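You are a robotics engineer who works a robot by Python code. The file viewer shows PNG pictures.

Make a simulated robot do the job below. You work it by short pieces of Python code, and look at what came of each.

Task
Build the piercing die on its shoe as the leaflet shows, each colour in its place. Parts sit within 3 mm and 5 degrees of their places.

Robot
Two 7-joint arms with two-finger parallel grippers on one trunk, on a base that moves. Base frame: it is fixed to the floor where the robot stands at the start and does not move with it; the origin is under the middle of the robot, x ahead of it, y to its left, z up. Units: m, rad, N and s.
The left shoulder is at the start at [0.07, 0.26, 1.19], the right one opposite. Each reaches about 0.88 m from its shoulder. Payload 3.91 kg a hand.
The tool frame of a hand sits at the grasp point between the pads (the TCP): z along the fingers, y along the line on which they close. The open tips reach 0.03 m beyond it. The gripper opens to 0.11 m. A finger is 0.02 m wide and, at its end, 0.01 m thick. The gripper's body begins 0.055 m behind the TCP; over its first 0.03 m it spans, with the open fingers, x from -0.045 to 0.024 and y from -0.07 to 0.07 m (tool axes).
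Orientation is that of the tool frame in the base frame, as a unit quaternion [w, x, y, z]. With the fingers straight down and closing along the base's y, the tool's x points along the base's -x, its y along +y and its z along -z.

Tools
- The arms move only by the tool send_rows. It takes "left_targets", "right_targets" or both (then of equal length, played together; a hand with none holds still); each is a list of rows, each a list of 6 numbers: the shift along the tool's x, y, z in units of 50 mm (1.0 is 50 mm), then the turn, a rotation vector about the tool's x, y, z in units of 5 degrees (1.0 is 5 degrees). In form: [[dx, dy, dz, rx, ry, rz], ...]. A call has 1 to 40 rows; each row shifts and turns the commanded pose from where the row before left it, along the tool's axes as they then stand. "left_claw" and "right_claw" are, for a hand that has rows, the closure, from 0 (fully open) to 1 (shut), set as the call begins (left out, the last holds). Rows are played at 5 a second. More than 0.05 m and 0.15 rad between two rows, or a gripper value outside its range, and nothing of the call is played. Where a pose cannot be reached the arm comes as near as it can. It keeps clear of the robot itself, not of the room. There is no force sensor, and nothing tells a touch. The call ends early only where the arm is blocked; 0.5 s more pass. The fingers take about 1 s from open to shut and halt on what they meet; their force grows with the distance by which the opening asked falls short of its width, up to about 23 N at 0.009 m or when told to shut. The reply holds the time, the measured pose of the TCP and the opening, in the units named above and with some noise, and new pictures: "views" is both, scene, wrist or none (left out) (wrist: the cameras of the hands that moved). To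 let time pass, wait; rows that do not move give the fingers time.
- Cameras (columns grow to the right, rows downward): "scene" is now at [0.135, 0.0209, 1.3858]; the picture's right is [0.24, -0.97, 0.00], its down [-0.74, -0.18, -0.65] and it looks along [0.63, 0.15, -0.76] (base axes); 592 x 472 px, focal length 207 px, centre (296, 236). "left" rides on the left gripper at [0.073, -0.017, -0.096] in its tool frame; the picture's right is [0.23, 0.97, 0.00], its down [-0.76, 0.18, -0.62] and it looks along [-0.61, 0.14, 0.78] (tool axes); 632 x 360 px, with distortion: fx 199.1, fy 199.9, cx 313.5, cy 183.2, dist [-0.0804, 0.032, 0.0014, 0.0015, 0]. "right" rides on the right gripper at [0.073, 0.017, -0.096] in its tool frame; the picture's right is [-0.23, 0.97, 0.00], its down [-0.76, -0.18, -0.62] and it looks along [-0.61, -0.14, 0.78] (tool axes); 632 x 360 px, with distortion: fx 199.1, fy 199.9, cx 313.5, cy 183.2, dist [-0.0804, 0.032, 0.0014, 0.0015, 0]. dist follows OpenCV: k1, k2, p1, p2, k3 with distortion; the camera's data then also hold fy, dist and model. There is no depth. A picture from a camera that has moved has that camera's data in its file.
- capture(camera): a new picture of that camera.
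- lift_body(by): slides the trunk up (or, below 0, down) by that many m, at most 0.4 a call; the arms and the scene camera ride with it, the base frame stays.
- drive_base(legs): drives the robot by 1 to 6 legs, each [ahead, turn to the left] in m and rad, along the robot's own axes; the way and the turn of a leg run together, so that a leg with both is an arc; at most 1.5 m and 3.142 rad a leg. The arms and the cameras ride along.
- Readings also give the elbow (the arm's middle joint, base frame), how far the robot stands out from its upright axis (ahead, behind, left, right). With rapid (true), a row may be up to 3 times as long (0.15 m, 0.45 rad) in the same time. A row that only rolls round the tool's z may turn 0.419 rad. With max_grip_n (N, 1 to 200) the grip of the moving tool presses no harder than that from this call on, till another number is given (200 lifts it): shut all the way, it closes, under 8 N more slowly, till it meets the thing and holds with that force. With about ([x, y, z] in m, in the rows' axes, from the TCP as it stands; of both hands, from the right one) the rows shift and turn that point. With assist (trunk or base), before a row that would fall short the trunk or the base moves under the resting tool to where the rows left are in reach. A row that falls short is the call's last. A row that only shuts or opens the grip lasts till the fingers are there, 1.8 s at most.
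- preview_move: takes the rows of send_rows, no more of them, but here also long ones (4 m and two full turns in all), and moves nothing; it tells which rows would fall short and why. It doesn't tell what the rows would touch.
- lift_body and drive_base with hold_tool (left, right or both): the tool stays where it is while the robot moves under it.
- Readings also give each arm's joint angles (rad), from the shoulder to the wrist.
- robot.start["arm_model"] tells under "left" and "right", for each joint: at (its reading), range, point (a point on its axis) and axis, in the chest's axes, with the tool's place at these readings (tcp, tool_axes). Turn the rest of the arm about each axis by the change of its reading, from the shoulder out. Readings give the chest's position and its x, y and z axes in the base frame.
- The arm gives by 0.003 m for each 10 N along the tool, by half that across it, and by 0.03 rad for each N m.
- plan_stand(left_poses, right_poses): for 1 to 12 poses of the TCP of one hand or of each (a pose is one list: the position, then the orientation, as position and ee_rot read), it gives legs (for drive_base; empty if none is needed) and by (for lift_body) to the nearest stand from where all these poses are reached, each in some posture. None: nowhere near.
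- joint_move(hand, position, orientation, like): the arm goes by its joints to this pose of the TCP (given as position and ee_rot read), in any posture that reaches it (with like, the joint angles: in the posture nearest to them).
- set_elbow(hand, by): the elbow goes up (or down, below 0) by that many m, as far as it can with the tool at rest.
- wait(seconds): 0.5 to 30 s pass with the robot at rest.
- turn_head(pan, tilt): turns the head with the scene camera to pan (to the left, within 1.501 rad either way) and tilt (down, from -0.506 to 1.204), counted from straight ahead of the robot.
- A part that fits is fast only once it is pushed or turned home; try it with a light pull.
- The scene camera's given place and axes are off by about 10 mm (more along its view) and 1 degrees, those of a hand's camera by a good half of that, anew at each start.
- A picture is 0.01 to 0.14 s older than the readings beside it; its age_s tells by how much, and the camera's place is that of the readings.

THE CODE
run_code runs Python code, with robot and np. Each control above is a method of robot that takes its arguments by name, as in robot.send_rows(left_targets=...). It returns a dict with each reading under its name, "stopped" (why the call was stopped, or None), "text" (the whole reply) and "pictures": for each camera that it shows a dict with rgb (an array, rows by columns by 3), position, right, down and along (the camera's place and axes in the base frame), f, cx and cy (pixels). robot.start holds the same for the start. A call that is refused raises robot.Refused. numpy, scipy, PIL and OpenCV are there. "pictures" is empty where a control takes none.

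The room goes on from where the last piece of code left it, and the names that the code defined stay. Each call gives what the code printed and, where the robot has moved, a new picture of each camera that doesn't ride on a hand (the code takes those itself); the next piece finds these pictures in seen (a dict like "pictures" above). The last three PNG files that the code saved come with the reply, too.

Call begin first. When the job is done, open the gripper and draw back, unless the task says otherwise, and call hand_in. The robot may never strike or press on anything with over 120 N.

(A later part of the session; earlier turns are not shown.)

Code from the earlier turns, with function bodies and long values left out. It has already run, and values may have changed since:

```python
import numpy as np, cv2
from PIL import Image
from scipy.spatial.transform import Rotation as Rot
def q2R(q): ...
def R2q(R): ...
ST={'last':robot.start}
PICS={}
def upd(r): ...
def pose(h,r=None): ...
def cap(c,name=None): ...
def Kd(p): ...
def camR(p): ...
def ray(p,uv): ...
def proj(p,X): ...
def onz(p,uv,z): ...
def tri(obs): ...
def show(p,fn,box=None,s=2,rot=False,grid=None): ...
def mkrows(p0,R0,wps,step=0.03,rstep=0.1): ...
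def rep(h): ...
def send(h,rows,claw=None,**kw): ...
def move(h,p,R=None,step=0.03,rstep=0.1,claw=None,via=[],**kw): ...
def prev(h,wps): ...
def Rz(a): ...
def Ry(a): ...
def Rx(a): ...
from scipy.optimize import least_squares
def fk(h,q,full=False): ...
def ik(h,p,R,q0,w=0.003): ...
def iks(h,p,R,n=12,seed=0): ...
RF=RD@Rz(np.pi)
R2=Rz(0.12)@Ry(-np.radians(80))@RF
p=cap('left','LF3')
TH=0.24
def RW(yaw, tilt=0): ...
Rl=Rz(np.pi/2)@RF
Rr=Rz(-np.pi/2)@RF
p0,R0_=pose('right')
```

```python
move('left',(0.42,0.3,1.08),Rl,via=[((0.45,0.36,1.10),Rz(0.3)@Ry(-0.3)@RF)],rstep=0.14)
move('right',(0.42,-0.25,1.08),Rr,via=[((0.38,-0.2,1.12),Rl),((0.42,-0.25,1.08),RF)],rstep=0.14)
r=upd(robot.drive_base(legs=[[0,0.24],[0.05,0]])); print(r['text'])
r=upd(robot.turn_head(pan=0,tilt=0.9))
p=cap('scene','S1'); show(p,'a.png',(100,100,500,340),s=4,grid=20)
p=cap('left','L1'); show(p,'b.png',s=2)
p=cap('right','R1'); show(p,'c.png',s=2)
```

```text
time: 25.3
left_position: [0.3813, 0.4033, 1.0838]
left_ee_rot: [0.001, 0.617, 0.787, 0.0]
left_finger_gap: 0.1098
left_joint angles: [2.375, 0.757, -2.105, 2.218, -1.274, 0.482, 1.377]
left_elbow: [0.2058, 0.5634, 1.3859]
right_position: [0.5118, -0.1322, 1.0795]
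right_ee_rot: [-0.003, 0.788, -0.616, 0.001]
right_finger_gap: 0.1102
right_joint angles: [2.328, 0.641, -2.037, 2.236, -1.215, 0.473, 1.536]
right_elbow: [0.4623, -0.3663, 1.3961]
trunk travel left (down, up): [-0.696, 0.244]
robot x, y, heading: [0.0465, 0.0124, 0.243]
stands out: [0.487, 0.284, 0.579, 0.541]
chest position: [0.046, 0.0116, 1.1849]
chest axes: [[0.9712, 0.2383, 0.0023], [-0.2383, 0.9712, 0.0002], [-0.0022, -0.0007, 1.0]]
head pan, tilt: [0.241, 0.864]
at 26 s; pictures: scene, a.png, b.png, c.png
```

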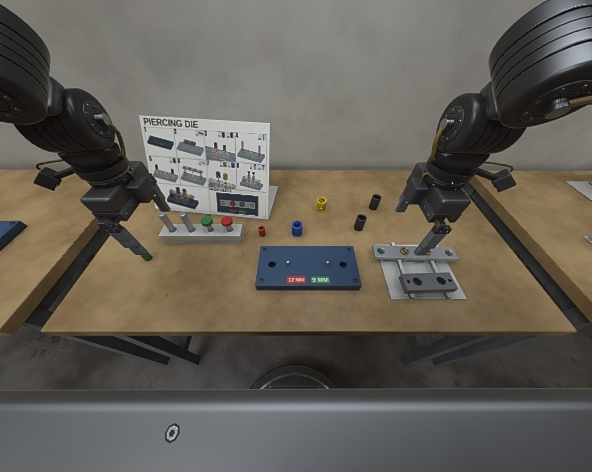

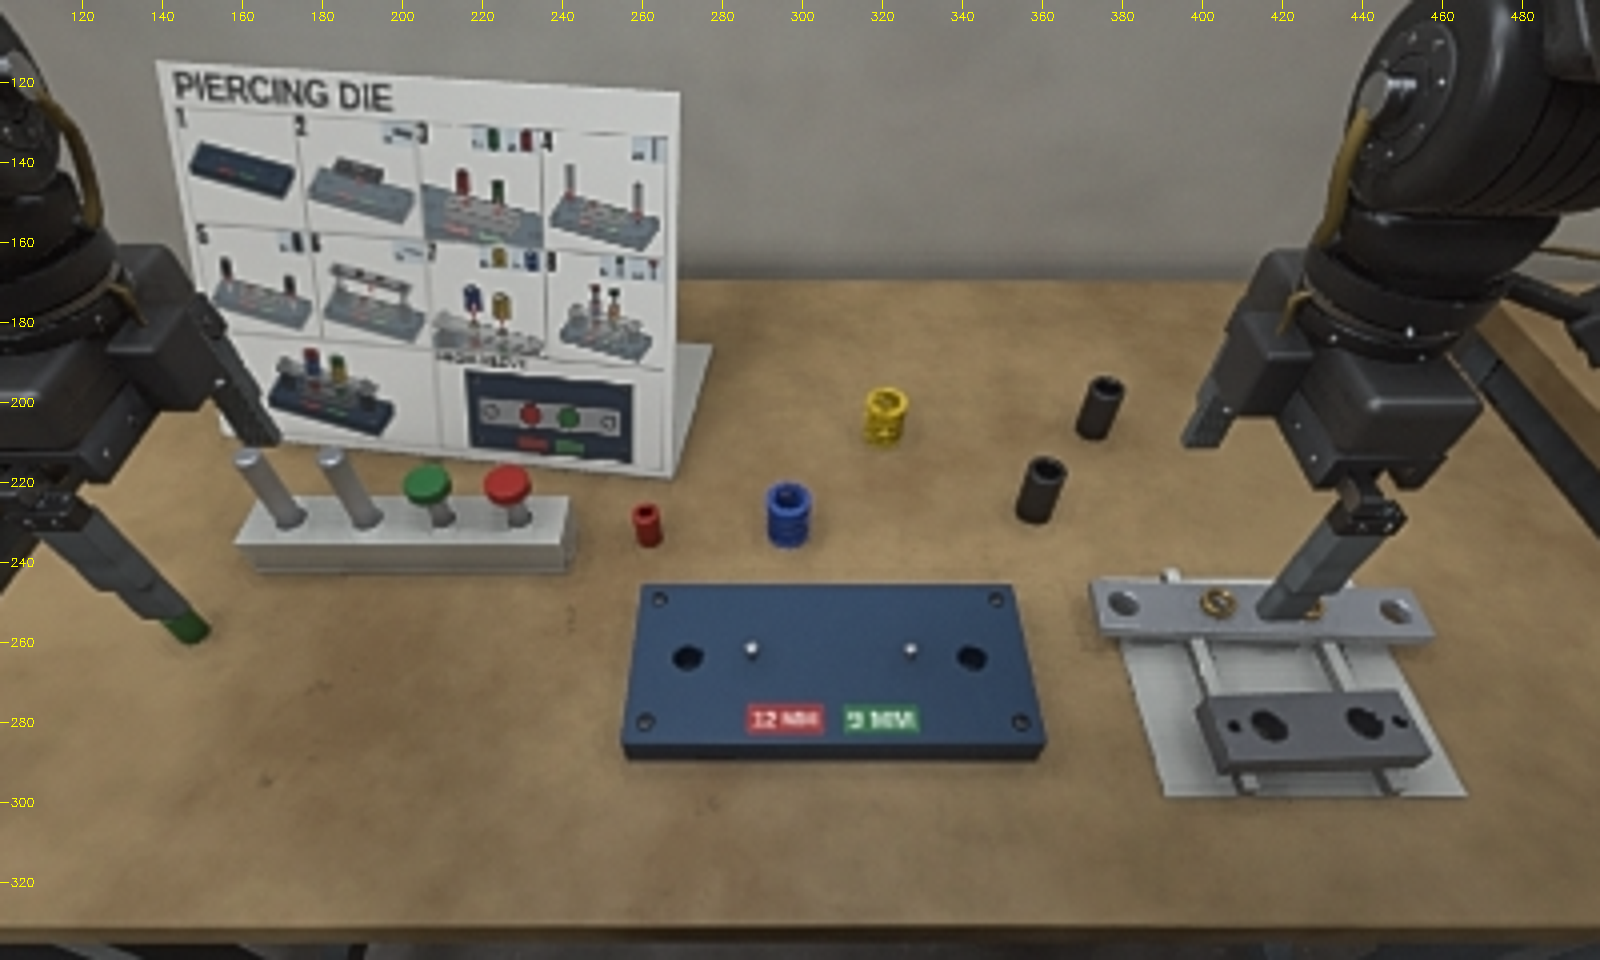

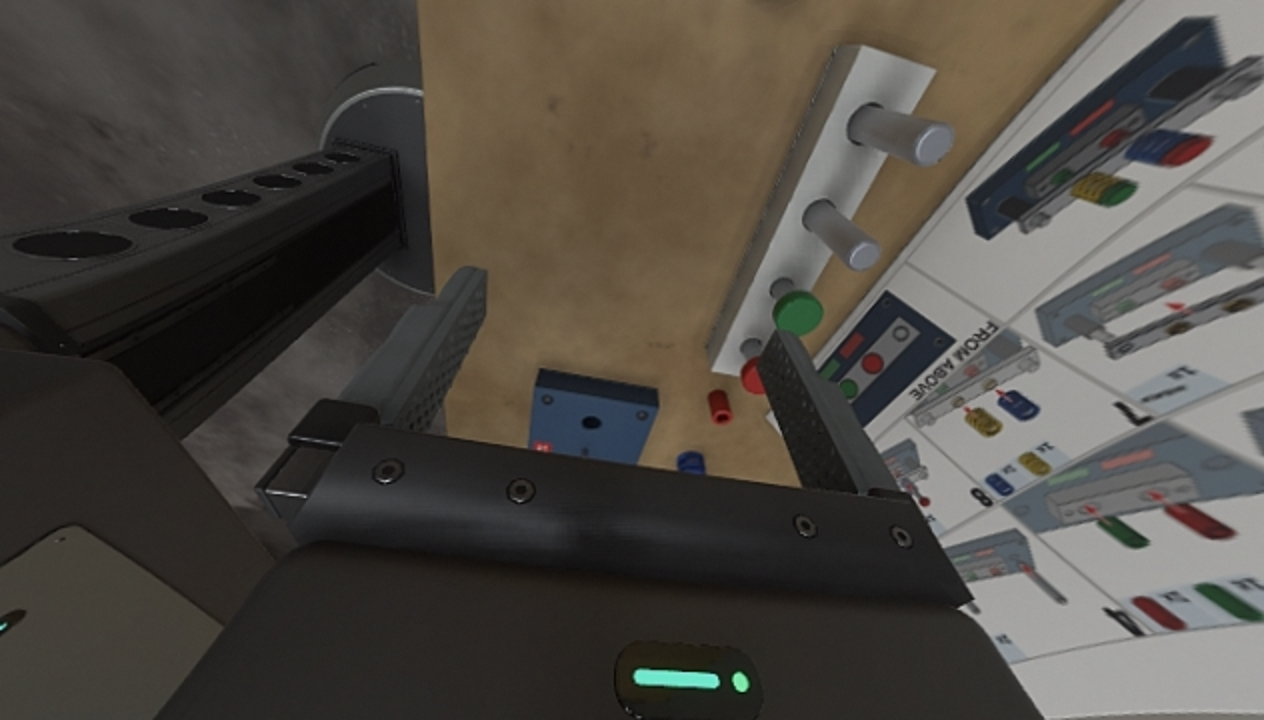

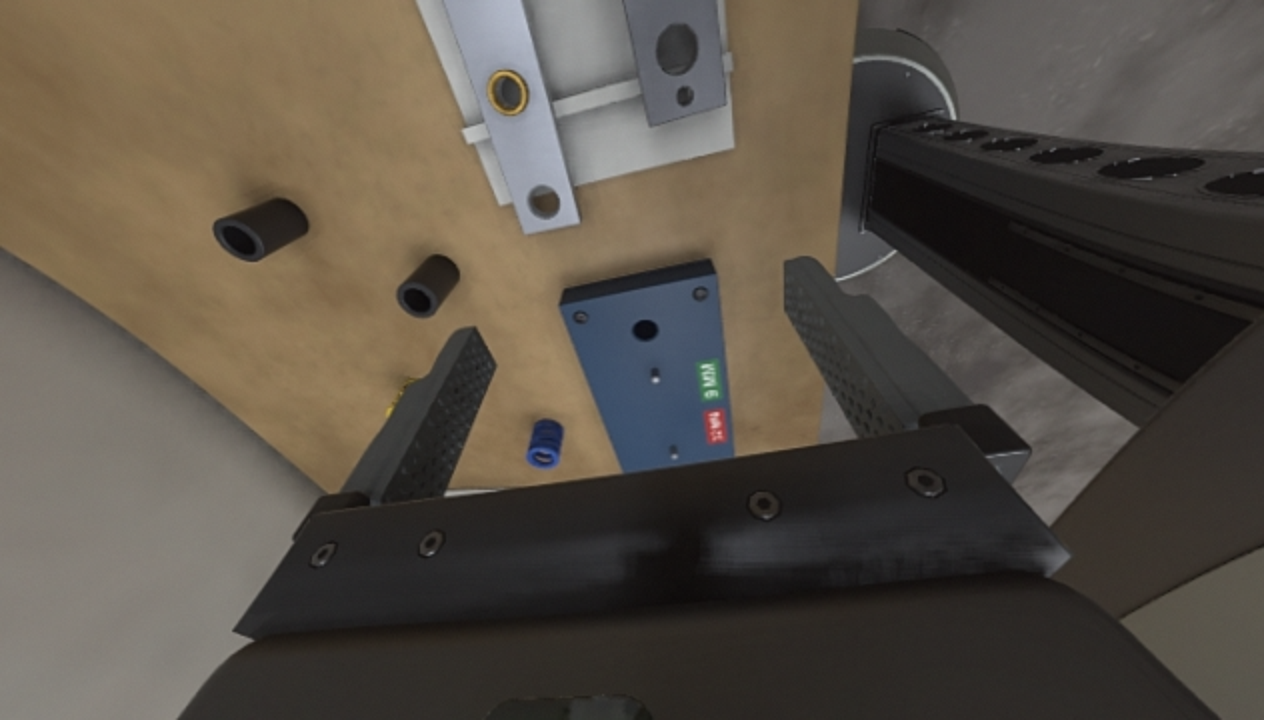

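```python
for i in range(5):
    r=upd(robot.wait(seconds=0.5)); p=cap('right')
    P,R=pose('right')
    print(P,Rot.from_matrix(RW(-np.pi/2).T@R).as_rotvec(),'|',p['position'],p['along'],'|',R.T@(p['position']-P),r['right_joint angles'])
print(repr(p['position'][0]),repr(p['along'][0]),repr(r['right_position']),repr(r['right_ee_rot']))
print(R.T@camR(p))
a=np.array([cap('right')['rgb'].astype(float) for i in range(4)])
print('pixel noise',a.std(0).mean())
```

```text
[ 0.5154 -0.1299  1.0793] [ 0.0044 -0.0009 -0.0038] | [ 0.5142 -0.2062  1.1742] [-0.0079  0.6246 -0.7809] | [ 0.0737  0.0192 -0.0951] [2.328, 0.641, -2.037, 2.236, -1.215, 0.473, 1.536]
[ 0.5155 -0.1299  1.0793] [ 0.0044 -0.0009 -0.0038] | [ 0.5142 -0.2062  1.1742] [-0.0079  0.6246 -0.7809] | [ 0.0736  0.0193 -0.0951] [2.328, 0.641, -2.037, 2.236, -1.215, 0.473, 1.536]
[ 0.5155 -0.1299  1.0793] [ 0.0044 -0.0009 -0.0038] | [ 0.5143 -0.2062  1.1742] [-0.0079  0.6246 -0.7809] | [ 0.0737  0.0192 -0.0951] [2.328, 0.641, -2.037, 2.236, -1.215, 0.473, 1.536]
[ 0.5155 -0.1299  1.0793] [ 0.0044 -0.0009 -0.0038] | [ 0.5143 -0.2062  1.1742] [-0.008   0.6246 -0.7809] | [ 0.0737  0.0192 -0.0951] [2.328, 0.641, -2.037, 2.236, -1.215, 0.473, 1.536]
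[ 0.5155 -0.1299  1.0793] [ 0.0044 -0.0009 -0.0038] | [ 0.5143 -0.2062  1.1742] [-0.008   0.6246 -0.7809] | [ 0.0737  0.0192 -0.0951] [2.328, 0.641, -2.037, 2.236, -1.215, 0.473, 1.536]
np.float64(0.5143) np.float64(-0.008) [0.5155, -0.1299, 1.0793] [-0.002, 0.788, -0.616, 0.001]
[[-0.2262 -0.7616 -0.6074]
 [ 0.9741 -0.1779 -0.1396]
 [-0.0017 -0.6233  0.7821]]
pixel noise 2.517339447932474
at 29 s; pictures: scene
```

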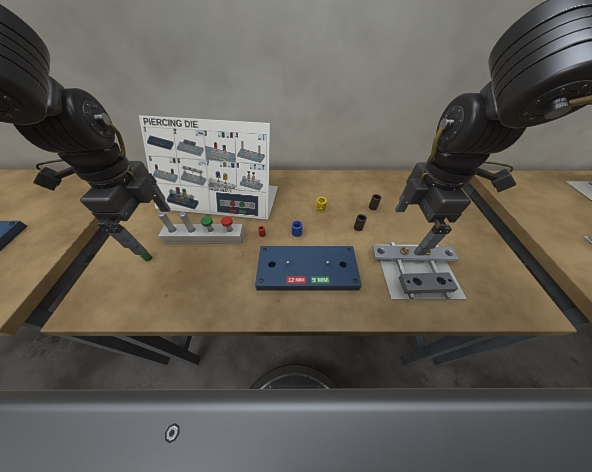

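```python
RT=Rz(TH)
def W(a,b,z): return RT@np.array([a,b,z],float)
def B(P): return np.array(P)@RT
def capn(c,name=None,n=3):
    ps=[cap(c) for i in range(n)]
    p=ps[-1]; p['rgb']=np.clip(np.mean([q['rgb'].astype(float) for q in ps],0)+.5,0,255).astype(np.uint8)
    if c!='scene':
        r=upd(robot.wait(seconds=0.5))
        p['tcp']=pose(c); p['rd']={k:v for k,v in r.items() if k not in('pictures','text')}
    if name: PICS[name]=p
    return p
def sheet(ps,fn,cols=3,crop=(0,0,632,250)):
    ims=[p['rgb'][crop[1]:crop[3],crop[0]:crop[2]] for p in ps]
    while len(ims)%cols: ims.append(np.zeros_like(ims[0]))
    Image.fromarray(np.vstack([np.hstack(ims[i:i+cols]) for i in range(0,len(ims),cols)])).save(fn)
S1=PICS['S1'];R1p=PICS['R1'];L1=PICS['L1']
print(B(tri([(S1,(271,263.5)),(L1,(295.5,211))])[0]),B(tri([(S1,(342,263.5)),(R1p,(322.5,164.5))])[0]))
move('left',W(0.42,0.36,1.10),RW(np.pi/2))
d=np.radians
viewsR=[((0.485,-0.16,1.0),-90,0),((0.485,-0.10,0.96),-90,0),((0.485,-0.04,1.0),-90,0),((0.485,-0.14,0.97),-90,-20),
 ((0.44,-0.11,0.97),-125,0),((0.53,-0.12,0.98),-55,0),((0.53,-0.06,0.97),-15,0),((0.50,-0.05,1.02),20,0),((0.49,-0.06,0.97),70,0),((0.45,-0.08,0.98),110,0)]
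CR=[]
for i,(P,yaw,tl) in enumerate(viewsR):
    r=move('right',W(*P),RW(d(yaw),d(tl)),rstep=0.14)
    if r['stopped']: break
    robot.wait(seconds=0.5)
    p=capn('right',f'CR{i}'); CR.append(p); Pp,Rr_=p['tcp']
    print(i,B(Pp)-P,Rot.from_matrix(RW(d(yaw),d(tl)).T@Rr_).as_rotvec(),Rr_.T@(p['position']-Pp),p['rd']['right_joint angles'])
sheet(CR,'a.png')
```

```text
[0.4804 0.0684 0.8887] [ 0.4805 -0.1283  0.8785]
0 [-0.0008 -0.0012 -0.0011] [ 0.0044 -0.0009 -0.0038] [ 0.0737  0.0159 -0.0961] [2.094, 0.393, -2.021, 2.162, -1.112, 0.269, 1.719]
1 [ 0.0002 -0.0006  0.0014] [-0.0075  0.0034  0.0074] [ 0.0727  0.0178 -0.095 ] [1.993, 0.22, -2.012, 2.068, -1.079, 0.211, 1.813]
2 [-0.0014 -0.0002  0.0005] [ 0.0012  0.0016 -0.0026] [ 0.0726  0.0168 -0.0942] [2.047, 0.087, -1.918, 1.965, -1.114, 0.325, 1.868]
3 [ 0.0014  0.0022 -0.0001] [ 0.0005 -0.0071 -0.0015] [ 0.073   0.0177 -0.0952] [2.061, 0.044, -2.114, 2.012, -1.251, 0.34, 1.813]
4 [-0.001  -0.0017 -0.0005] [ 0.0028 -0.0005 -0.001 ] [ 0.0722  0.0179 -0.0939] [2.007, 0.248, -1.953, 2.26, -1.103, 0.162, 2.581]
5 [0.0001 0.0011 0.0001] [-0.0044 -0.0005  0.0014] [ 0.0735  0.018  -0.0945] [2.039, 0.25, -2.077, 1.929, -1.063, 0.298, 1.03]
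6 [ 0.0009 -0.0001 -0.0019] [-0.     -0.002  -0.0038] [ 0.072   0.0194 -0.0964] [2.042, 0.089, -2.101, 1.838, -0.988, 0.332, 0.41]
7 [ 0.0002 -0.0007  0.0011] [0.0008 0.0044 0.0025] [ 0.0741  0.0175 -0.0949] [2.185, 0.079, -2.068, 1.937, -0.946, 0.419, -0.079]
8 [0.0005 0.0003 0.0003] [-0.0028  0.0002 -0.0015] [ 0.072   0.016  -0.0954] [2.133, 0.051, -2.18, 2.0, -0.836, 0.293, -0.909]
9 [-0.0008  0.0001 -0.0001] [0.    0.    0.001] [ 0.0728  0.0167 -0.0944] [2.213, 0.079, -2.197, 2.178, -0.771, 0.246, -1.496]
at 55 s; pictures: scene, a.png
```

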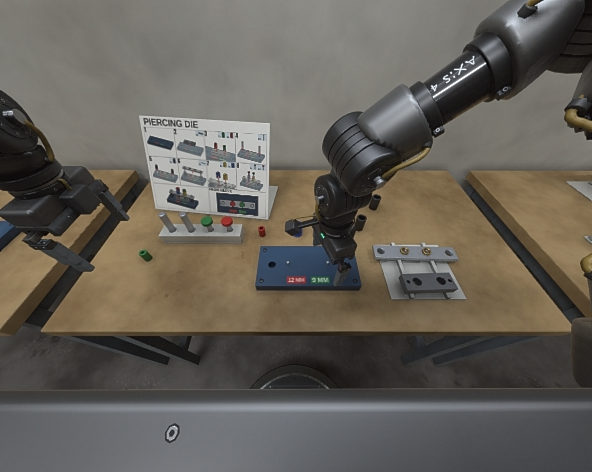

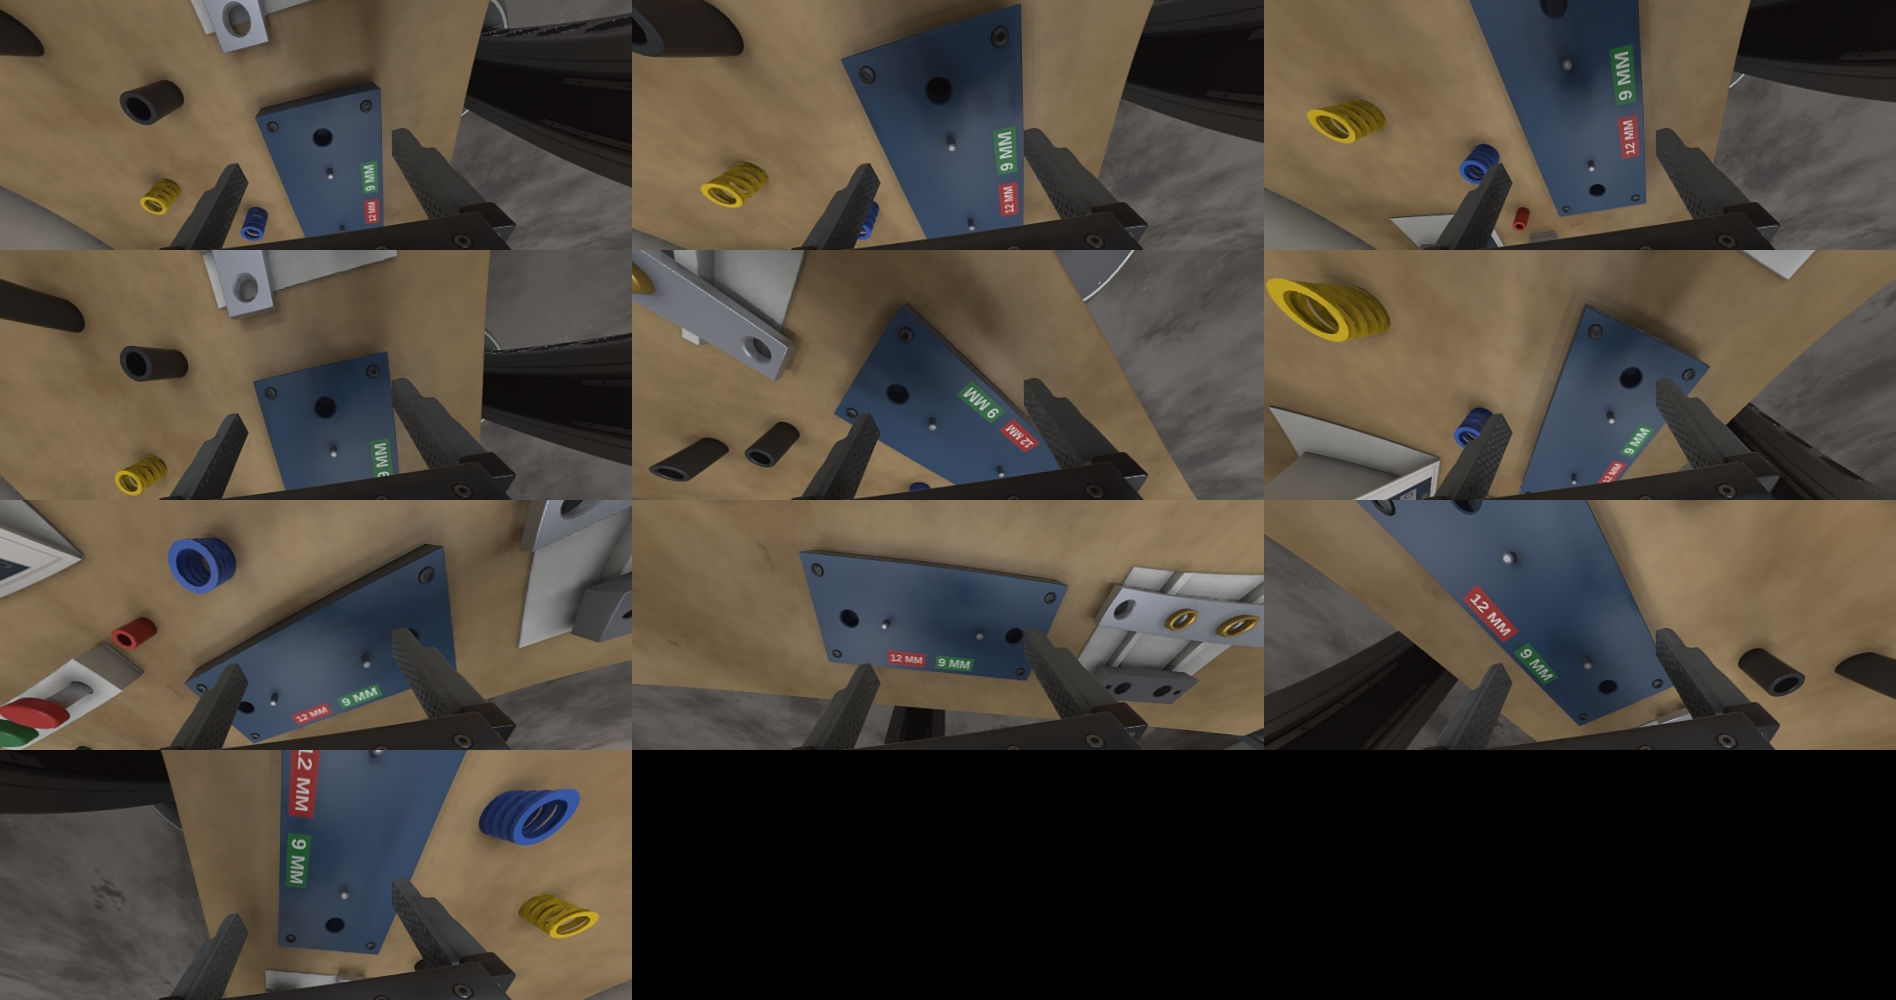

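```python
def rect(p,a0,a1,b0,b1,z,res=0.0005):
    # top view: up = +a, left = +b
    A=np.arange(a1,a0,-res); Bb=np.arange(b1,b0,-res)
    g=np.stack(list(np.meshgrid(A,Bb,indexing='ij'))+[np.full((len(A),len(Bb)),z)],-1).reshape(-1,3)@RT.T
    Xc=(g-p['position'])@camR(p); K,D=Kd(p)
    x=Xc[:,0]/Xc[:,2];y=Xc[:,1]/Xc[:,2];r2=x*x+y*y;k=1+D[0]*r2+D[1]*r2*r2
    u=K[0,0]*(x*k+2*D[2]*x*y+D[3]*(r2+2*x*x))+K[0,2]; v=K[1,1]*(y*k+D[2]*(r2+2*y*y)+2*D[3]*x*y)+K[1,2]
    u[Xc[:,2]<0.01]=-10
    return cv2.remap(p['rgb'],u.reshape(len(A),-1).astype(np.float32),v.reshape(len(A),-1).astype(np.float32),cv2.INTER_CUBIC)
def gridon(im,a1,b1,res,st=0.02):
    im=im.copy()
    for a in np.arange(np.floor(a1/st)*st,a1-im.shape[0]*res,-st):
        Y=int(round((a1-a)/res)); cv2.line(im,(0,Y),(10,Y),(255,255,0),1); cv2.putText(im,'%d'%round(a*1000),(12,Y+4),0,0.35,(255,255,0),1)
    for b in np.arange(np.floor(b1/st)*st,b1-im.shape[1]*res,-st):
        X=int(round((b1-b)/res)); cv2.line(im,(X,0),(X,10),(255,255,0),1); cv2.putText(im,'%d'%round(b*1000),(X-12,22),0,0.35,(255,255,0),1)
    return im
def tile(ims,fn,cols=3):
    ims=list(ims)
    while len(ims)%cols: ims.append(np.zeros_like(ims[0]))
    Image.fromarray(np.vstack([np.hstack(ims[i:i+cols]) for i in range(0,len(ims),cols)])).save(fn)
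tile([gridon(rect(p,0.40,0.57,-0.18,0.12,0.872),0.57,0.12,0.0005) for p in CR],'a.png')
```

```text
at 55 s; pictures: a.png
```

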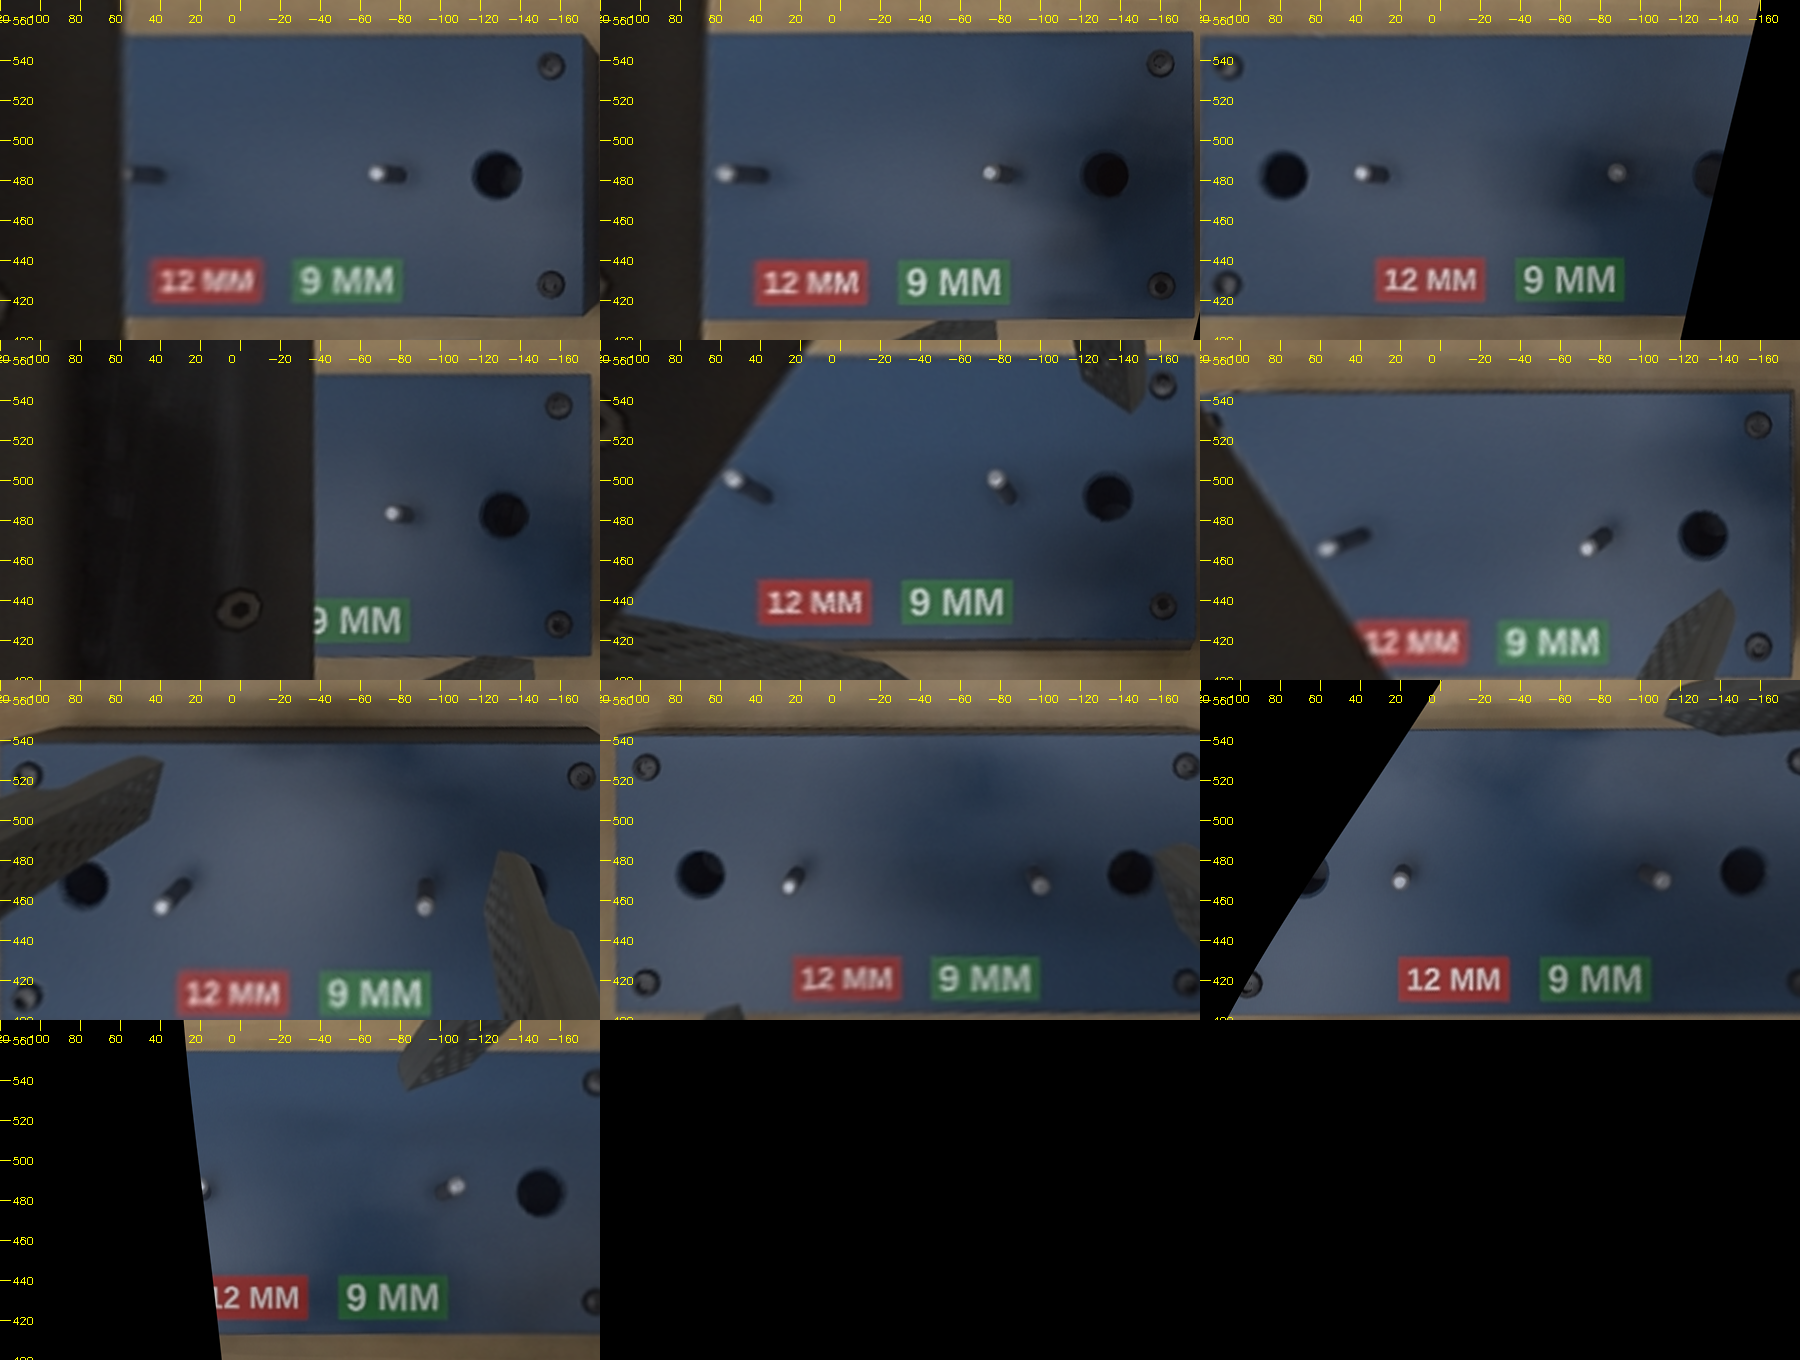

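```python
man=[dict(hR=(497,175),FR=(551,66),NR=(551,284),G=(347,281),R=(206,281)),
dict(hR=(1106,175),FR=(1160,63),NR=(1161,286),G=(954,283),R=(811,282)),
dict(hL=(1284,175),FL=(1228,67),NL=(1227,284),R=(1430,279),G=(1570,279)),
dict(hR=(504,514),FR=(558,406),NR=(558,624)),
dict(hR=(1108,497),FR=(1162,385),NR=(1162,605),R=(814,602),G=(957,602)),
dict(hR=(1703,535),FR=(1757,424),NR=(1758,646),G=(1552,641)),
dict(hL=(84,885),FR=(581,776),R=(233,992),G=(375,993)),
dict(hL=(701,874),FL=(646,767),NL=(646,982),FR=(1186,766),R=(847,979),G=(985,979)),
dict(hR=(1743,871),R=(1453,979),G=(1595,979)),dict(hR=(540,1192),G=(393,1297))]
OBS=[]
for k,m in enumerate(man):
    for n,(x,y) in m.items():
        OBS.append((k,n,proj(CR[k],W(0.57-(y-k//3*340)*0.0005,0.12-(x-k%3*600)*0.0005,0.872))[0]))
names=['hL','hR','FL','FR','NL','NR','R','G']
def ortho(M):
    U,_,V=np.linalg.svd(M); return U@V
NOM={}
for h,sg in (('left',1),('right',-1)):
    NOM[h]=(np.array([0.073,-0.017*sg,-0.095]),ortho(np.array([[0.227*sg,-0.7615,-0.607],[0.974,0.178*sg,0.141*sg],[0,-0.6236,0.7817]])))
def toolfromcam(p):
    t,Rc=NOM[p['cam']]; R=ortho(camR(p))@Rc.T; return np.array(p['position'])-R@t,R
def withcal(p,x,src='cam'):
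    P,R=toolfromcam(p) if src=='cam' else p['tcp']
    t,Rc=NOM[p['cam']]
    q=dict(p); q['position']=P+R@(t+x[:3]); M=R@Rot.from_rotvec(x[3:6]).as_matrix()@Rc
    q['right'],q['down'],q['along']=M.T; q['tool']=(P,R); return q
for src in ('cam','tcp'):
    X0=np.array([tri([(CR[k],uv) for k,n,uv in OBS if n==nm])[0] for nm in names])
    def f(x):
        ps=[withcal(p,x[:6],src) for p in CR]; X=x[6:].reshape(-1,3)
        return np.concatenate([proj(ps[k],X[names.index(n)])[0]-uv for k,n,uv in OBS])
    s=least_squares(f,np.r_[np.zeros(6),X0.ravel()])
    print(src,'rms',np.sqrt(np.mean(s.fun**2)),s.x[:6]); print(B(s.x[6:].reshape(-1,3)))
    if src=='cam': CAL={'right':s.x[:6].copy()}
```

```text
cam rms 0.41946114445928145 [ 0.0011  0.0021  0.0045  0.0075 -0.0065  0.0056]
[[ 0.4815  0.0603  0.8891]
 [ 0.4805 -0.137   0.887 ]
 [ 0.531   0.0851  0.8895]
 [ 0.5302 -0.1621  0.8887]
 [ 0.4323  0.0859  0.8896]
 [ 0.4311 -0.1616  0.8879]
 [ 0.4332 -0.0058  0.8889]
 [ 0.4329 -0.0694  0.8886]]
tcp rms 0.45810117267085404 [-0.0005  0.0025  0.0041  0.0097  0.0036  0.0043]
[[ 0.4808  0.0619  0.8867]
 [ 0.4809 -0.1368  0.8862]
 [ 0.5302  0.0866  0.8879]
 [ 0.5306 -0.1615  0.8874]
 [ 0.4311  0.0868  0.8878]
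 [ 0.4312 -0.1617  0.8883]
 [ 0.4331 -0.0054  0.8869]
 [ 0.4329 -0.0692  0.8871]]
at 55 s; pictures: none, as the robot has not moved
```

```python
from scipy.ndimage import map_coordinates, gaussian_filter
def mkmask(polys):
    m=np.ones((360,632),np.uint8)
    for P in polys: cv2.fillPoly(m,[(np.array(P)/2).astype(np.int32)],0)
    m=cv2.erode(m,np.ones((9,9),np.uint8)); m[:4]=0;m[:,:4]=0;m[:,-4:]=0; return m
BODY={'right':[(230,630),(315,505),(360,492),(915,425),(920,410),(990,403),(1032,452),(1075,555),(1264,720),(100,720)],
      'left':[(255,490),(290,440),(320,400),(378,403),(380,425),(910,490),(975,600),(1100,720),(100,720)]}
FING={'right':[[(470,325),(497,363),(440,498),(320,500),(400,410),(415,385),(430,372)],[(783,257),(815,257),(840,293),(868,295),(935,410),(860,440),(785,320)]],
      'left':[[(462,266),(488,268),(486,320),(430,435),(358,400),(410,308),(437,303)],[(778,327),(800,335),(840,378),(890,490),(805,490),(755,365)]]}
MASK={h:mkmask([BODY[h]]+FING[h]) for h in BODY}
MASKB={h:mkmask([BODY[h]]) for h in BODY}
def fproj(p,X):
    Xc=(X-p['position'])@camR(p); K,D=Kd(p)
    x=Xc[:,0]/Xc[:,2];y=Xc[:,1]/Xc[:,2];r2=x*x+y*y;k=1+D[0]*r2+D[1]*r2*r2
    return np.stack([K[0,0]*(x*k+2*D[2]*x*y+D[3]*(r2+2*x*x))+K[0,2],K[1,1]*(y*k+D[2]*(r2+2*y*y)+2*D[3]*x*y)+K[1,2]],1)
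def findedges(p,X,X2,rng=2.5,thr=3.0,mask=None):
    uv=fproj(p,X); t=fproj(p,X2)-uv; t/=np.linalg.norm(t,axis=1)[:,None]+1e-12; n=np.stack([t[:,1],-t[:,0]],1)
    if mask is None: mask=p.get('mask',MASK.get(p['cam']))
    H,Wd=p['rgb'].shape[:2]
    ok=(uv[:,0]>3)&(uv[:,0]<Wd-4)&(uv[:,1]>3)&(uv[:,1]<H-4)&(((X-p['position'])@p['along'])>0.02)
    if mask is not None: ok[ok]&=mask[uv[ok,1].astype(int),uv[ok,0].astype(int)]>0
    s=np.arange(-rng-0.75,rng+0.76,0.25)
    im=p['rgb'].astype(np.float32); prof=0
    for dt in (-1,0,1):
        G=np.clip(uv[:,None,:]+n[:,None,:]*s[None,:,None]+t[:,None,:]*dt*0.8,-10,2000).astype(np.float32)
        prof=prof+cv2.remap(im,G[...,0],G[...,1],cv2.INTER_CUBIC)/3
    g=np.linalg.norm(prof[:,4:]-prof[:,:-4],axis=2); ss=s[2:-2]
    i=np.argmax(g[:,1:-1]*np.exp(-0.5*(ss[1:-1]/(1.3*rng))**2),1)+1; k=np.arange(len(i))
    a,b,c=g[k,i-1],g[k,i],g[k,i+1]
    off=ss[i]+0.25*np.clip(0.5*(a-c)/np.minimum(a-2*b+c,-1e-6),-1,1)
    ok&=(b>thr)&(np.abs(ss[i])<rng-0.1)
    return ok,uv+n*off[:,None],n
def circ(c,r,n=24,th=None):
    if th is None: th=np.arange(n)*2*np.pi/n
    f=lambda t:np.stack([c[0]+r*np.cos(t),c[1]+r*np.sin(t),np.full(len(t),c[2])],1)
    return f(th),f(th+0.01)
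def seg(A,Bp,n,m=0.08):
    A=np.array(A,float);Bp=np.array(Bp,float);s=np.linspace(m,1-m,n)[:,None]
    return A+(Bp-A)*s,A+(Bp-A)*(s+0.001)
def rectm(c,ha,hb,na,nb,m=0.08):
    P=[np.array(c)+[sa*ha,sb*hb,0] for sa,sb in((1,1),(-1,1),(-1,-1),(1,-1))]
    return cat([seg(P[i],P[(i+1)%4],(na,nb)[i%2],m) for i in range(4)])
def cat(L): return np.vstack([l[0] for l in L]),np.vstack([l[1] for l in L])
def place(M,a,b,z,yaw):
    R=Rz(TH+yaw); t=W(a,b,z); return M[0]@R.T+t,M[1]@R.T+t
# shoe dims: half width, half len, hole pos, hole r, screw a, screw b, screw r, label a, label b, label ha, label hb
SD=np.array([0.0635,0.138,0.099,0.0105,0.0495,0.124,0.006,-0.048,0.032,0.010,0.025])
def shoem(D,parts='ohsl'):
    L=[]
    if 'o' in parts: L+=[rectm((0,0,0),D[0],D[1],16,34,0.04)]
    if 'h' in parts: L+=[circ((0,s*D[2],0),D[3],20) for s in(1,-1)]
    if 's' in parts: L+=[circ((s*D[4],t*D[5],0),D[6],12) for s in(1,-1) for t in(1,-1)]
    if 'l' in parts: L+=[rectm((D[7],s*D[8],0.0002),D[9],D[10],5,12,0.15) for s in(1,-1)]
    return cat(L)
def pert(p,e):
    q=dict(p); P,R=p['tool']; dR=Rot.from_rotvec(e[3:]).as_matrix()
    q['position']=P+e[:3]+dR@(p['position']-P); q['right'],q['down'],q['along']=(dR@camR(p)).T; q['tool']=(P+e[:3],dR@R); return q
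def fitedges(x0,model,views,rngs=(3,2,1.5),prior=None,thr=3.0):
    x=np.array(x0,float)
    for rg in rngs:
        M=model(x); E=[findedges(p,*(M[k] if isinstance(M,list) else M),rg,thr) for k,p in enumerate(views(x))]
        def f(y):
            M=model(y); out=[]
            for k,(p,(ok,uv,n)) in enumerate(zip(views(y),E)):
                X=(M[k] if isinstance(M,list) else M)[0]
                out.append(((fproj(p,X[ok])-uv[ok])*n[ok]).sum(1))
            r=np.concatenate(out); r=np.sign(r)*0.35*np.sqrt(np.log1p((r/0.35)**2))
            return r if prior is None else np.r_[r,prior(y)]
        s=least_squares(f,x,x_scale=1e-3,max_nfev=25); x=s.x
    n=sum(e[0].sum() for e in E)
    return x,float(np.sqrt(np.mean(s.fun[:n]**2))),int(n)
def overlay(p,X,box=None,s=4,col=(255,0,255)):
    uv=fproj(p,X)
    if box is None:
        box=(max(0,uv[:,0].min()-20),max(0,uv[:,1].min()-20),min(p['rgb'].shape[1],uv[:,0].max()+20),min(p['rgb'].shape[0],uv[:,1].max()+20))
    x0,y0,x1,y1=[int(v) for v in box]
    a=np.array(Image.fromarray(p['rgb']).crop((x0,y0,x1,y1)).resize(((x1-x0)*s,(y1-y0)*s),Image.BICUBIC))
    for u,v in uv:
        if abs(u)<3000 and abs(v)<3000: cv2.circle(a,(int((u-x0+.5)*s),int((v-y0+.5)*s)),1,col,-1)
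    return a
RES={}
for src in ('cam','tcp'):
    x,rms,n=fitedges(np.r_[CAL['right'],0.481,-0.038,0.8885,0,SD],lambda x:place(shoem(x[10:]),*x[6:10]),lambda x:[withcal(p,x[:6],src) for p in CR],rngs=(3,3,2,1.5))
    print(src,rms,n,x); RES[src]=x
x=RES['cam']
tile([overlay(withcal(p,x[:6]),place(shoem(x[10:]),*x[6:10])[0],(150,0,470,250),3) for p in CR[1:8:2]],'a.png',2)
```

```text
cam 0.29972089181899325 1664 [ 0.0003  0.0024  0.0033  0.0074 -0.0059  0.0073  0.4807 -0.0381  0.8905 -0.005   0.0637  0.1378  0.0982  0.011   0.0493  0.1233  0.0063 -0.0474  0.0316
  0.0099  0.0248]
tcp 0.3129762942343814 1664 [-0.0001  0.0028  0.0031  0.0107  0.0031  0.0037  0.4806 -0.0371  0.8871  0.001   0.0645  0.1394  0.0992  0.0107  0.05    0.1249  0.0064 -0.0477  0.032
  0.0101  0.0251]
at 55 s; pictures: a.png
```

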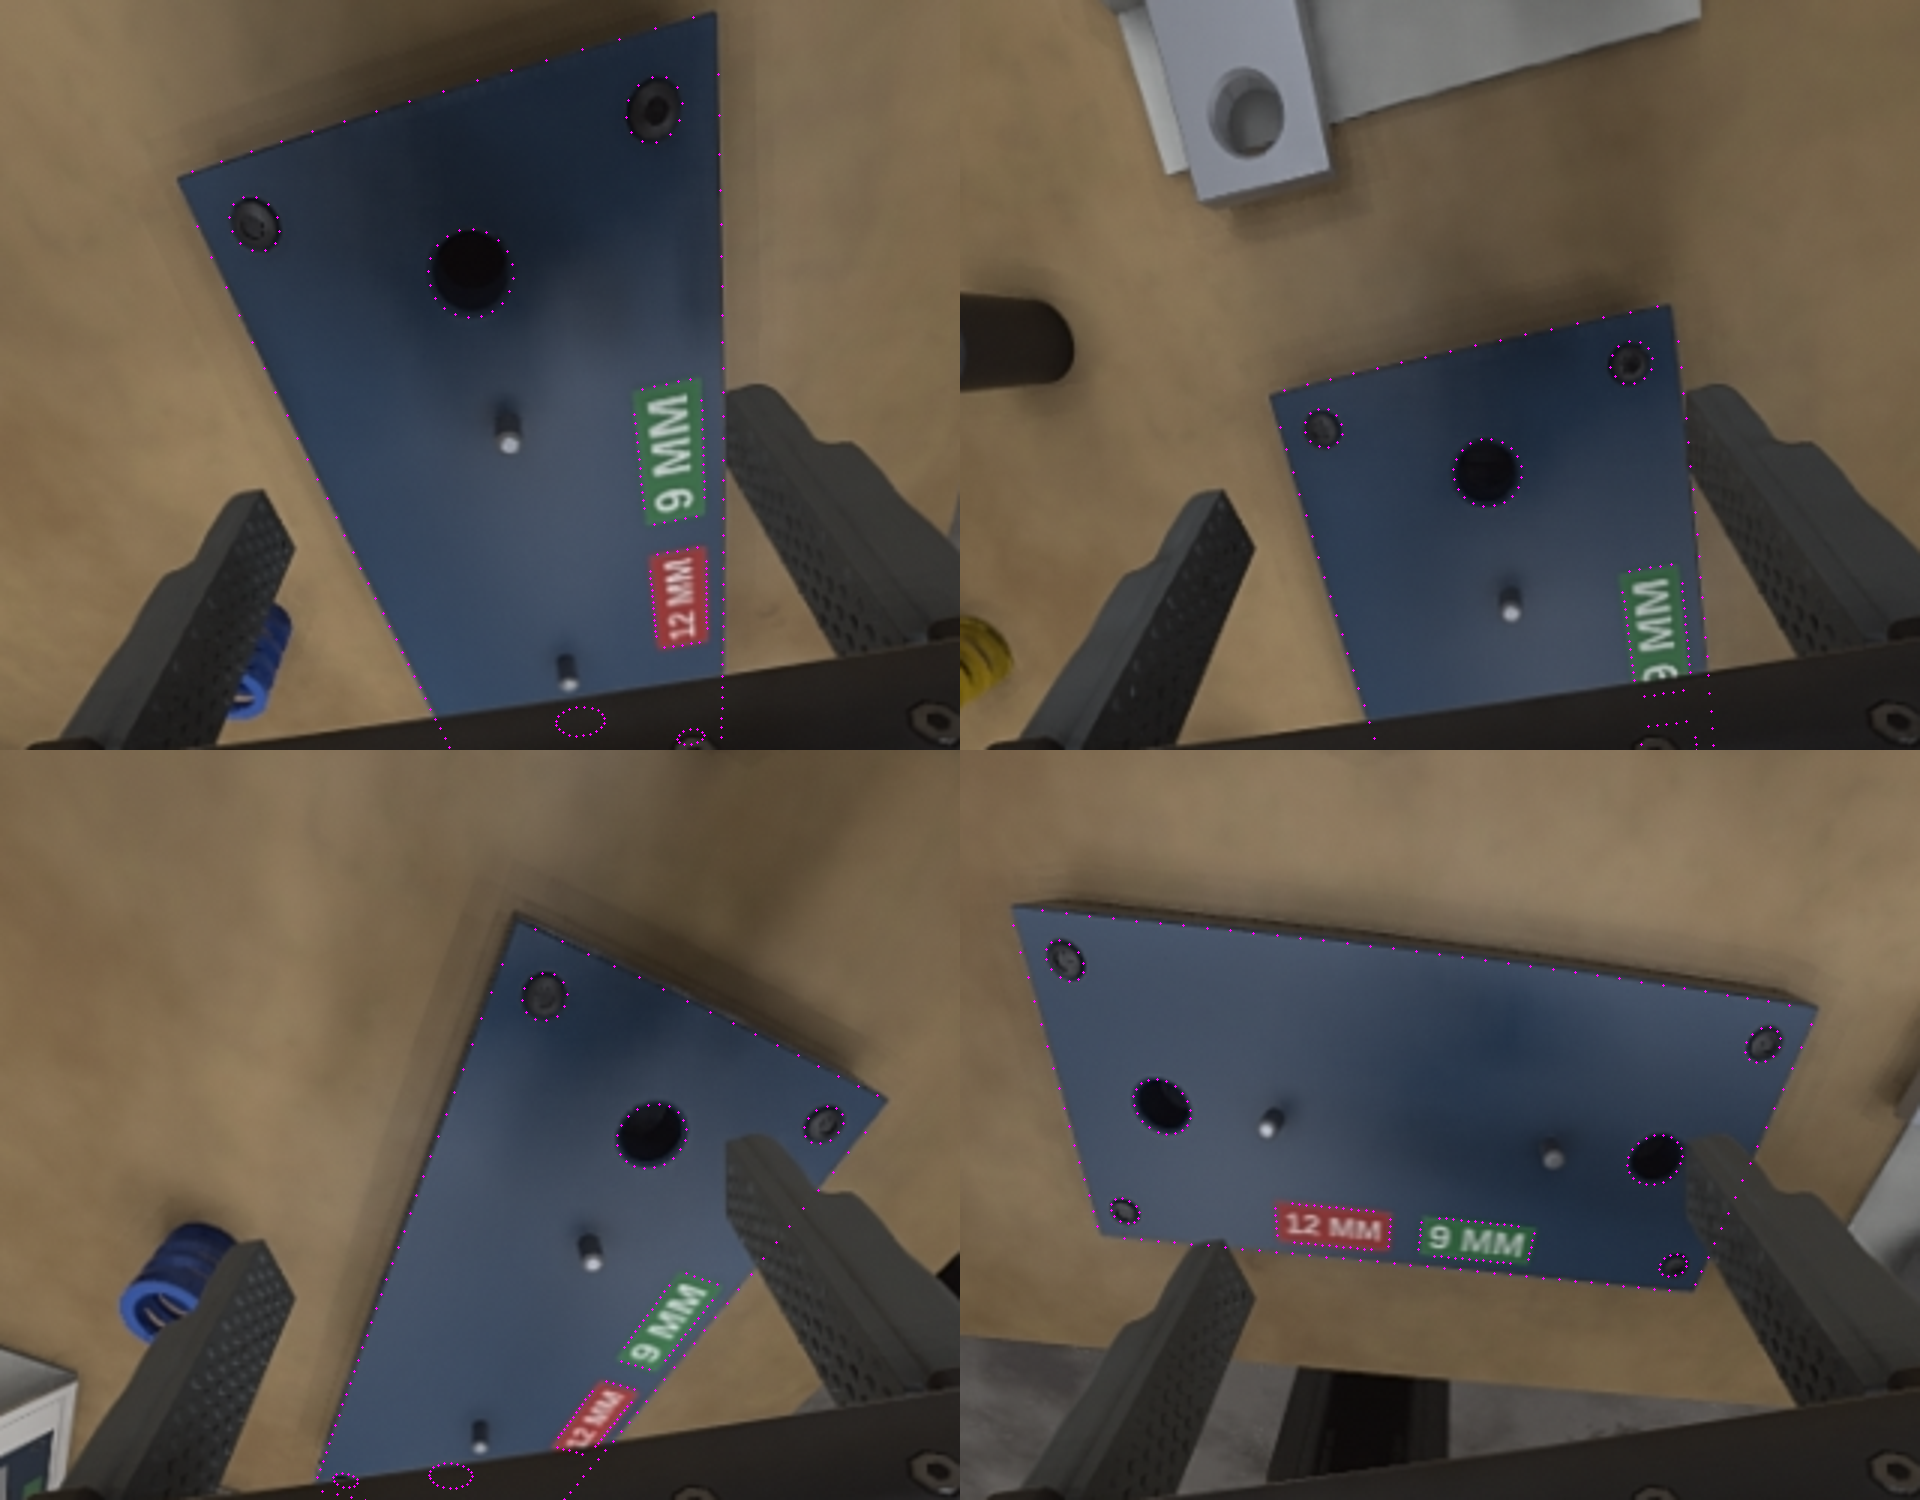

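```python
SD=np.array([0.065,0.14,0.1,0.0110,0.05,0.125,0.0064,-0.048,0.032,0.010,0.025])
def fkrd(h,rd):
    o=ST['last']; ST['last']=rd; P,R=fk(h,rd[h+'_joint angles']); ST['last']=o; return P,R
x=RES['tcp']; 
# per view poses, dims loose but the screw pitch fixed
def mdl(y): D=y[:11].copy(); D[5]=0.125; return place(shoem(D),0.4806,-0.0375,0.888,0)
base=[withcal(p,x[:6],'tcp') for p in CR]
y,rms,n=fitedges(np.r_[SD,np.zeros(60)],mdl,lambda y:[pert(p,y[11+6*k:17+6*k]) for k,p in enumerate(base)],rngs=(3,2,1.5),prior=lambda y:y[11:]*5)
print(rms,n,y[:11])
VIS=[pert(p,y[11+6*k:17+6*k])['tool'] for k,p in enumerate(base)]
for nm,fn in (('tcp',lambda p:p['tcp']),('cam',toolfromcam),('fk',lambda p:fkrd('right',p['rd']))):
    S=[fn(p) for p in CR]
    def f(z):
        G=Rot.from_rotvec(z[3:6]).as_matrix(); H=Rot.from_rotvec(z[9:12]).as_matrix(); c=W(0.48,-0.04,0.888)
        return np.concatenate([np.r_[G@(V[0]+V[1]@z[6:9]-c)+c+z[:3]-s[0],0.15*Rot.from_matrix(G@V[1]@H@s[1].T).as_rotvec()] for V,s in zip(VIS,S)]+[z[3:5],0.05*z[6:9]])
    s=least_squares(f,np.zeros(12)); e=s.fun[:60].reshape(-1,6)*1000/[1,1,1,.15,.15,.15]
    print(nm,s.x,'\n',np.round(e,1),'\nstd',e.std(0))
for p in CR: print(p['rd']['chest position'],p['rd']['chest axes'][2],p['rd']['chest axes'][0],p['rd']['robot x, y, heading'])
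```

```text
0.1998575862754508 1689 [ 6.4688e-02  1.3971e-01  9.9337e-02  1.0939e-02  5.0150e-02  1.8448e+10  6.4291e-03 -4.8073e-02  3.2020e-02  1.0143e-02  2.5146e-02]
tcp [ 0.0003  0.0002  0.0017  0.0004  0.0004 -0.002  -0.0009  0.0003  0.0026  0.0023  0.0037 -0.0009] 
 [[  1.4   0.3   0.5  -1.5   6.4   1.6]
 [ -0.7   0.5  -0.3   0.9  -3.6   1.5]
 [  0.2   0.4  -0.2   0.1   1.4  -0.7]
 [ -1.   -0.3  -0.3  -8.1  -6.6   0.3]
 [ -0.5   0.2  -1.6   1.9  -5.2  -3.8]
 [ -0.   -0.6   1.   -1.8 -10.6   1.4]
 [  0.2  -0.4   0.4  -1.8   2.6  -0.6]
 [  1.1   1.1   0.2  -6.4   4.7  -0.2]
 [ -0.8  -0.4  -0.3  -3.6  -0.4   1. ]
 [  0.2  -0.7   0.6   2.   -4.3   1.1]] 
std [0.7615 0.563  0.6801 3.2194 5.1191 1.5531]
cam [ 0.0005 -0.0002  0.0016  0.0004  0.0003 -0.0066 -0.0011  0.0003  0.0025  0.0036  0.0047 -0.0046] 
 [[-0.2  0.4 -0.7 -1.7  4.5  0.6]
 [-0.1  0.1 -0.4 -0.  -2.8 -2. ]
 [ 0.1 -0.1  0.6 -0.1 -0.  -0.1]
 [-0.9 -0.3 -0.5 -7.4 -4.1 -1.3]
 [-0.3 -0.6 -0.4  2.7 -5.3 -0.6]
 [-0.2 -0.1  1.5 -2.6 -9.8  0.3]
 [ 0.8  1.2 -0.8 -1.6  5.3  0.7]
 [-0.   0.5  0.2 -3.9  3.4 -0.4]
 [ 0.5 -0.4 -0.6 -4.9 -1.1  1.3]
 [ 0.3 -0.7  1.1  2.5 -2.3  2.1]] 
std [0.4322 0.5499 0.7761 2.9948 4.4759 1.1438]
fk [ 0.0009  0.0001  0.0043  0.0005  0.0003 -0.0053 -0.001  -0.0002  0.0049  0.0026  0.0045 -0.0038] 
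 [[-0.1  0.5 -0.2 -0.9  5.4  1. ]
 [-0.9  0.2 -0.8 -2.5 -2.4 -1.1]
 [ 0.1  0.1 -0.2  0.   1.1 -0.8]
 [-0.9 -0.2 -0.2 -8.5 -6.1  0.3]
 [ 1.  -0.3 -0.3  1.9 -5.7 -2.2]
 [-0.1 -0.2  1.7 -2.4 -9.   1.3]
 [ 0.3 -0.1 -0.3 -1.2  4.3  0.5]
 [ 0.9  0.8  1.  -5.7  4.6 -0.7]
 [-0.1  0.3 -0.  -4.1 -0.2  1.3]
 [-0.1 -1.  -0.5  1.2 -3.6  1.8]] 
std [0.5906 0.4703 0.7086 3.0133 4.7427 1.2246]
[0.0493, 0.0119, 1.1869] [0.0001, 0.0001, 1.0] [0.9712, 0.2383, -0.0001] [0.0466, 0.0124, 0.243]
[0.0493, 0.012, 1.1871] [0.0001, 0.0002, 1.0] [0.9712, 0.2383, -0.0001] [0.0466, 0.0124, 0.243]
[0.0493, 0.012, 1.1871] [0.0001, 0.0002, 1.0] [0.9712, 0.2383, -0.0002] [0.0466, 0.0124, 0.243]
[0.0493, 0.012, 1.1868] [0.0001, 0.0002, 1.0] [0.9712, 0.2383, -0.0002] [0.0466, 0.0124, 0.243]
[0.0476, 0.012, 1.1861] [0.0001, 0.0002, 1.0] [0.9712, 0.2383, -0.0001] [0.0466, 0.0124, 0.243]
[0.0482, 0.0125, 1.188] [0.0001, 0.0002, 1.0] [0.9712, 0.2383, -0.0002] [0.0466, 0.0124, 0.243]
[0.0483, 0.0127, 1.1847] [0.0001, 0.0003, 1.0] [0.9712, 0.2383, -0.0001] [0.0466, 0.0124, 0.243]
[0.048, 0.0114, 1.1854] [0.0001, 0.0002, 1.0] [0.9712, 0.2383, -0.0001] [0.0466, 0.0124, 0.243]
[0.0475, 0.0112, 1.1871] [0.0001, 0.0002, 1.0] [0.9712, 0.2383, -0.0002] [0.0466, 0.0124, 0.243]
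[0.0478, 0.0118, 1.1874] [0.0001, 0.0002, 1.0] [0.9712, 0.2383, -0.0001] [0.0466, 0.0124, 0.243]
at 55 s; pictures: none, as the robot has not moved
```

```python
def look(h,name,P,yaw,tl=0,via=[]):
    r=move(h,W(*P),RW(d(yaw),d(tl)),rstep=0.14,via=via)
    if r['stopped']: raise Exception('stopped')
    robot.wait(seconds=0.5)
    return capn(h,name)
move('right',W(0.47,-0.2,1.03),RW(d(60)),rstep=0.14)
TR=[]
for i,(P,yaw) in enumerate([((0.50,-0.32,1.02),0),((0.45,-0.34,1.0),-40),((0.40,-0.35,0.99),-90),((0.50,-0.36,1.0),-90),((0.45,-0.30,0.99),-90)]):
    TR.append(look('right',f'TR{i}',P,yaw))
move('right',W(0.42,-0.42,1.08),RW(d(-90)))
viewsL=[((0.485,0.10,1.02),90,0),((0.485,0.03,0.98),90,0),((0.485,-0.03,1.02),90,0),((0.485,0.05,0.99),90,-20),
 ((0.44,0.04,0.99),125,0),((0.53,0.05,1.0),55,0),((0.53,-0.01,0.99),15,0),((0.50,-0.02,1.03),-20,0),((0.49,-0.02,0.99),-70,0),((0.45,0.0,1.0),-110,0)]
CL=[look('left',f'CL{i}',*v) for i,v in enumerate(viewsL)]
sheet(TR,'a.png',2); sheet(CL,'b.png')
```

```text
at 98 s; pictures: scene, a.png, b.png
```

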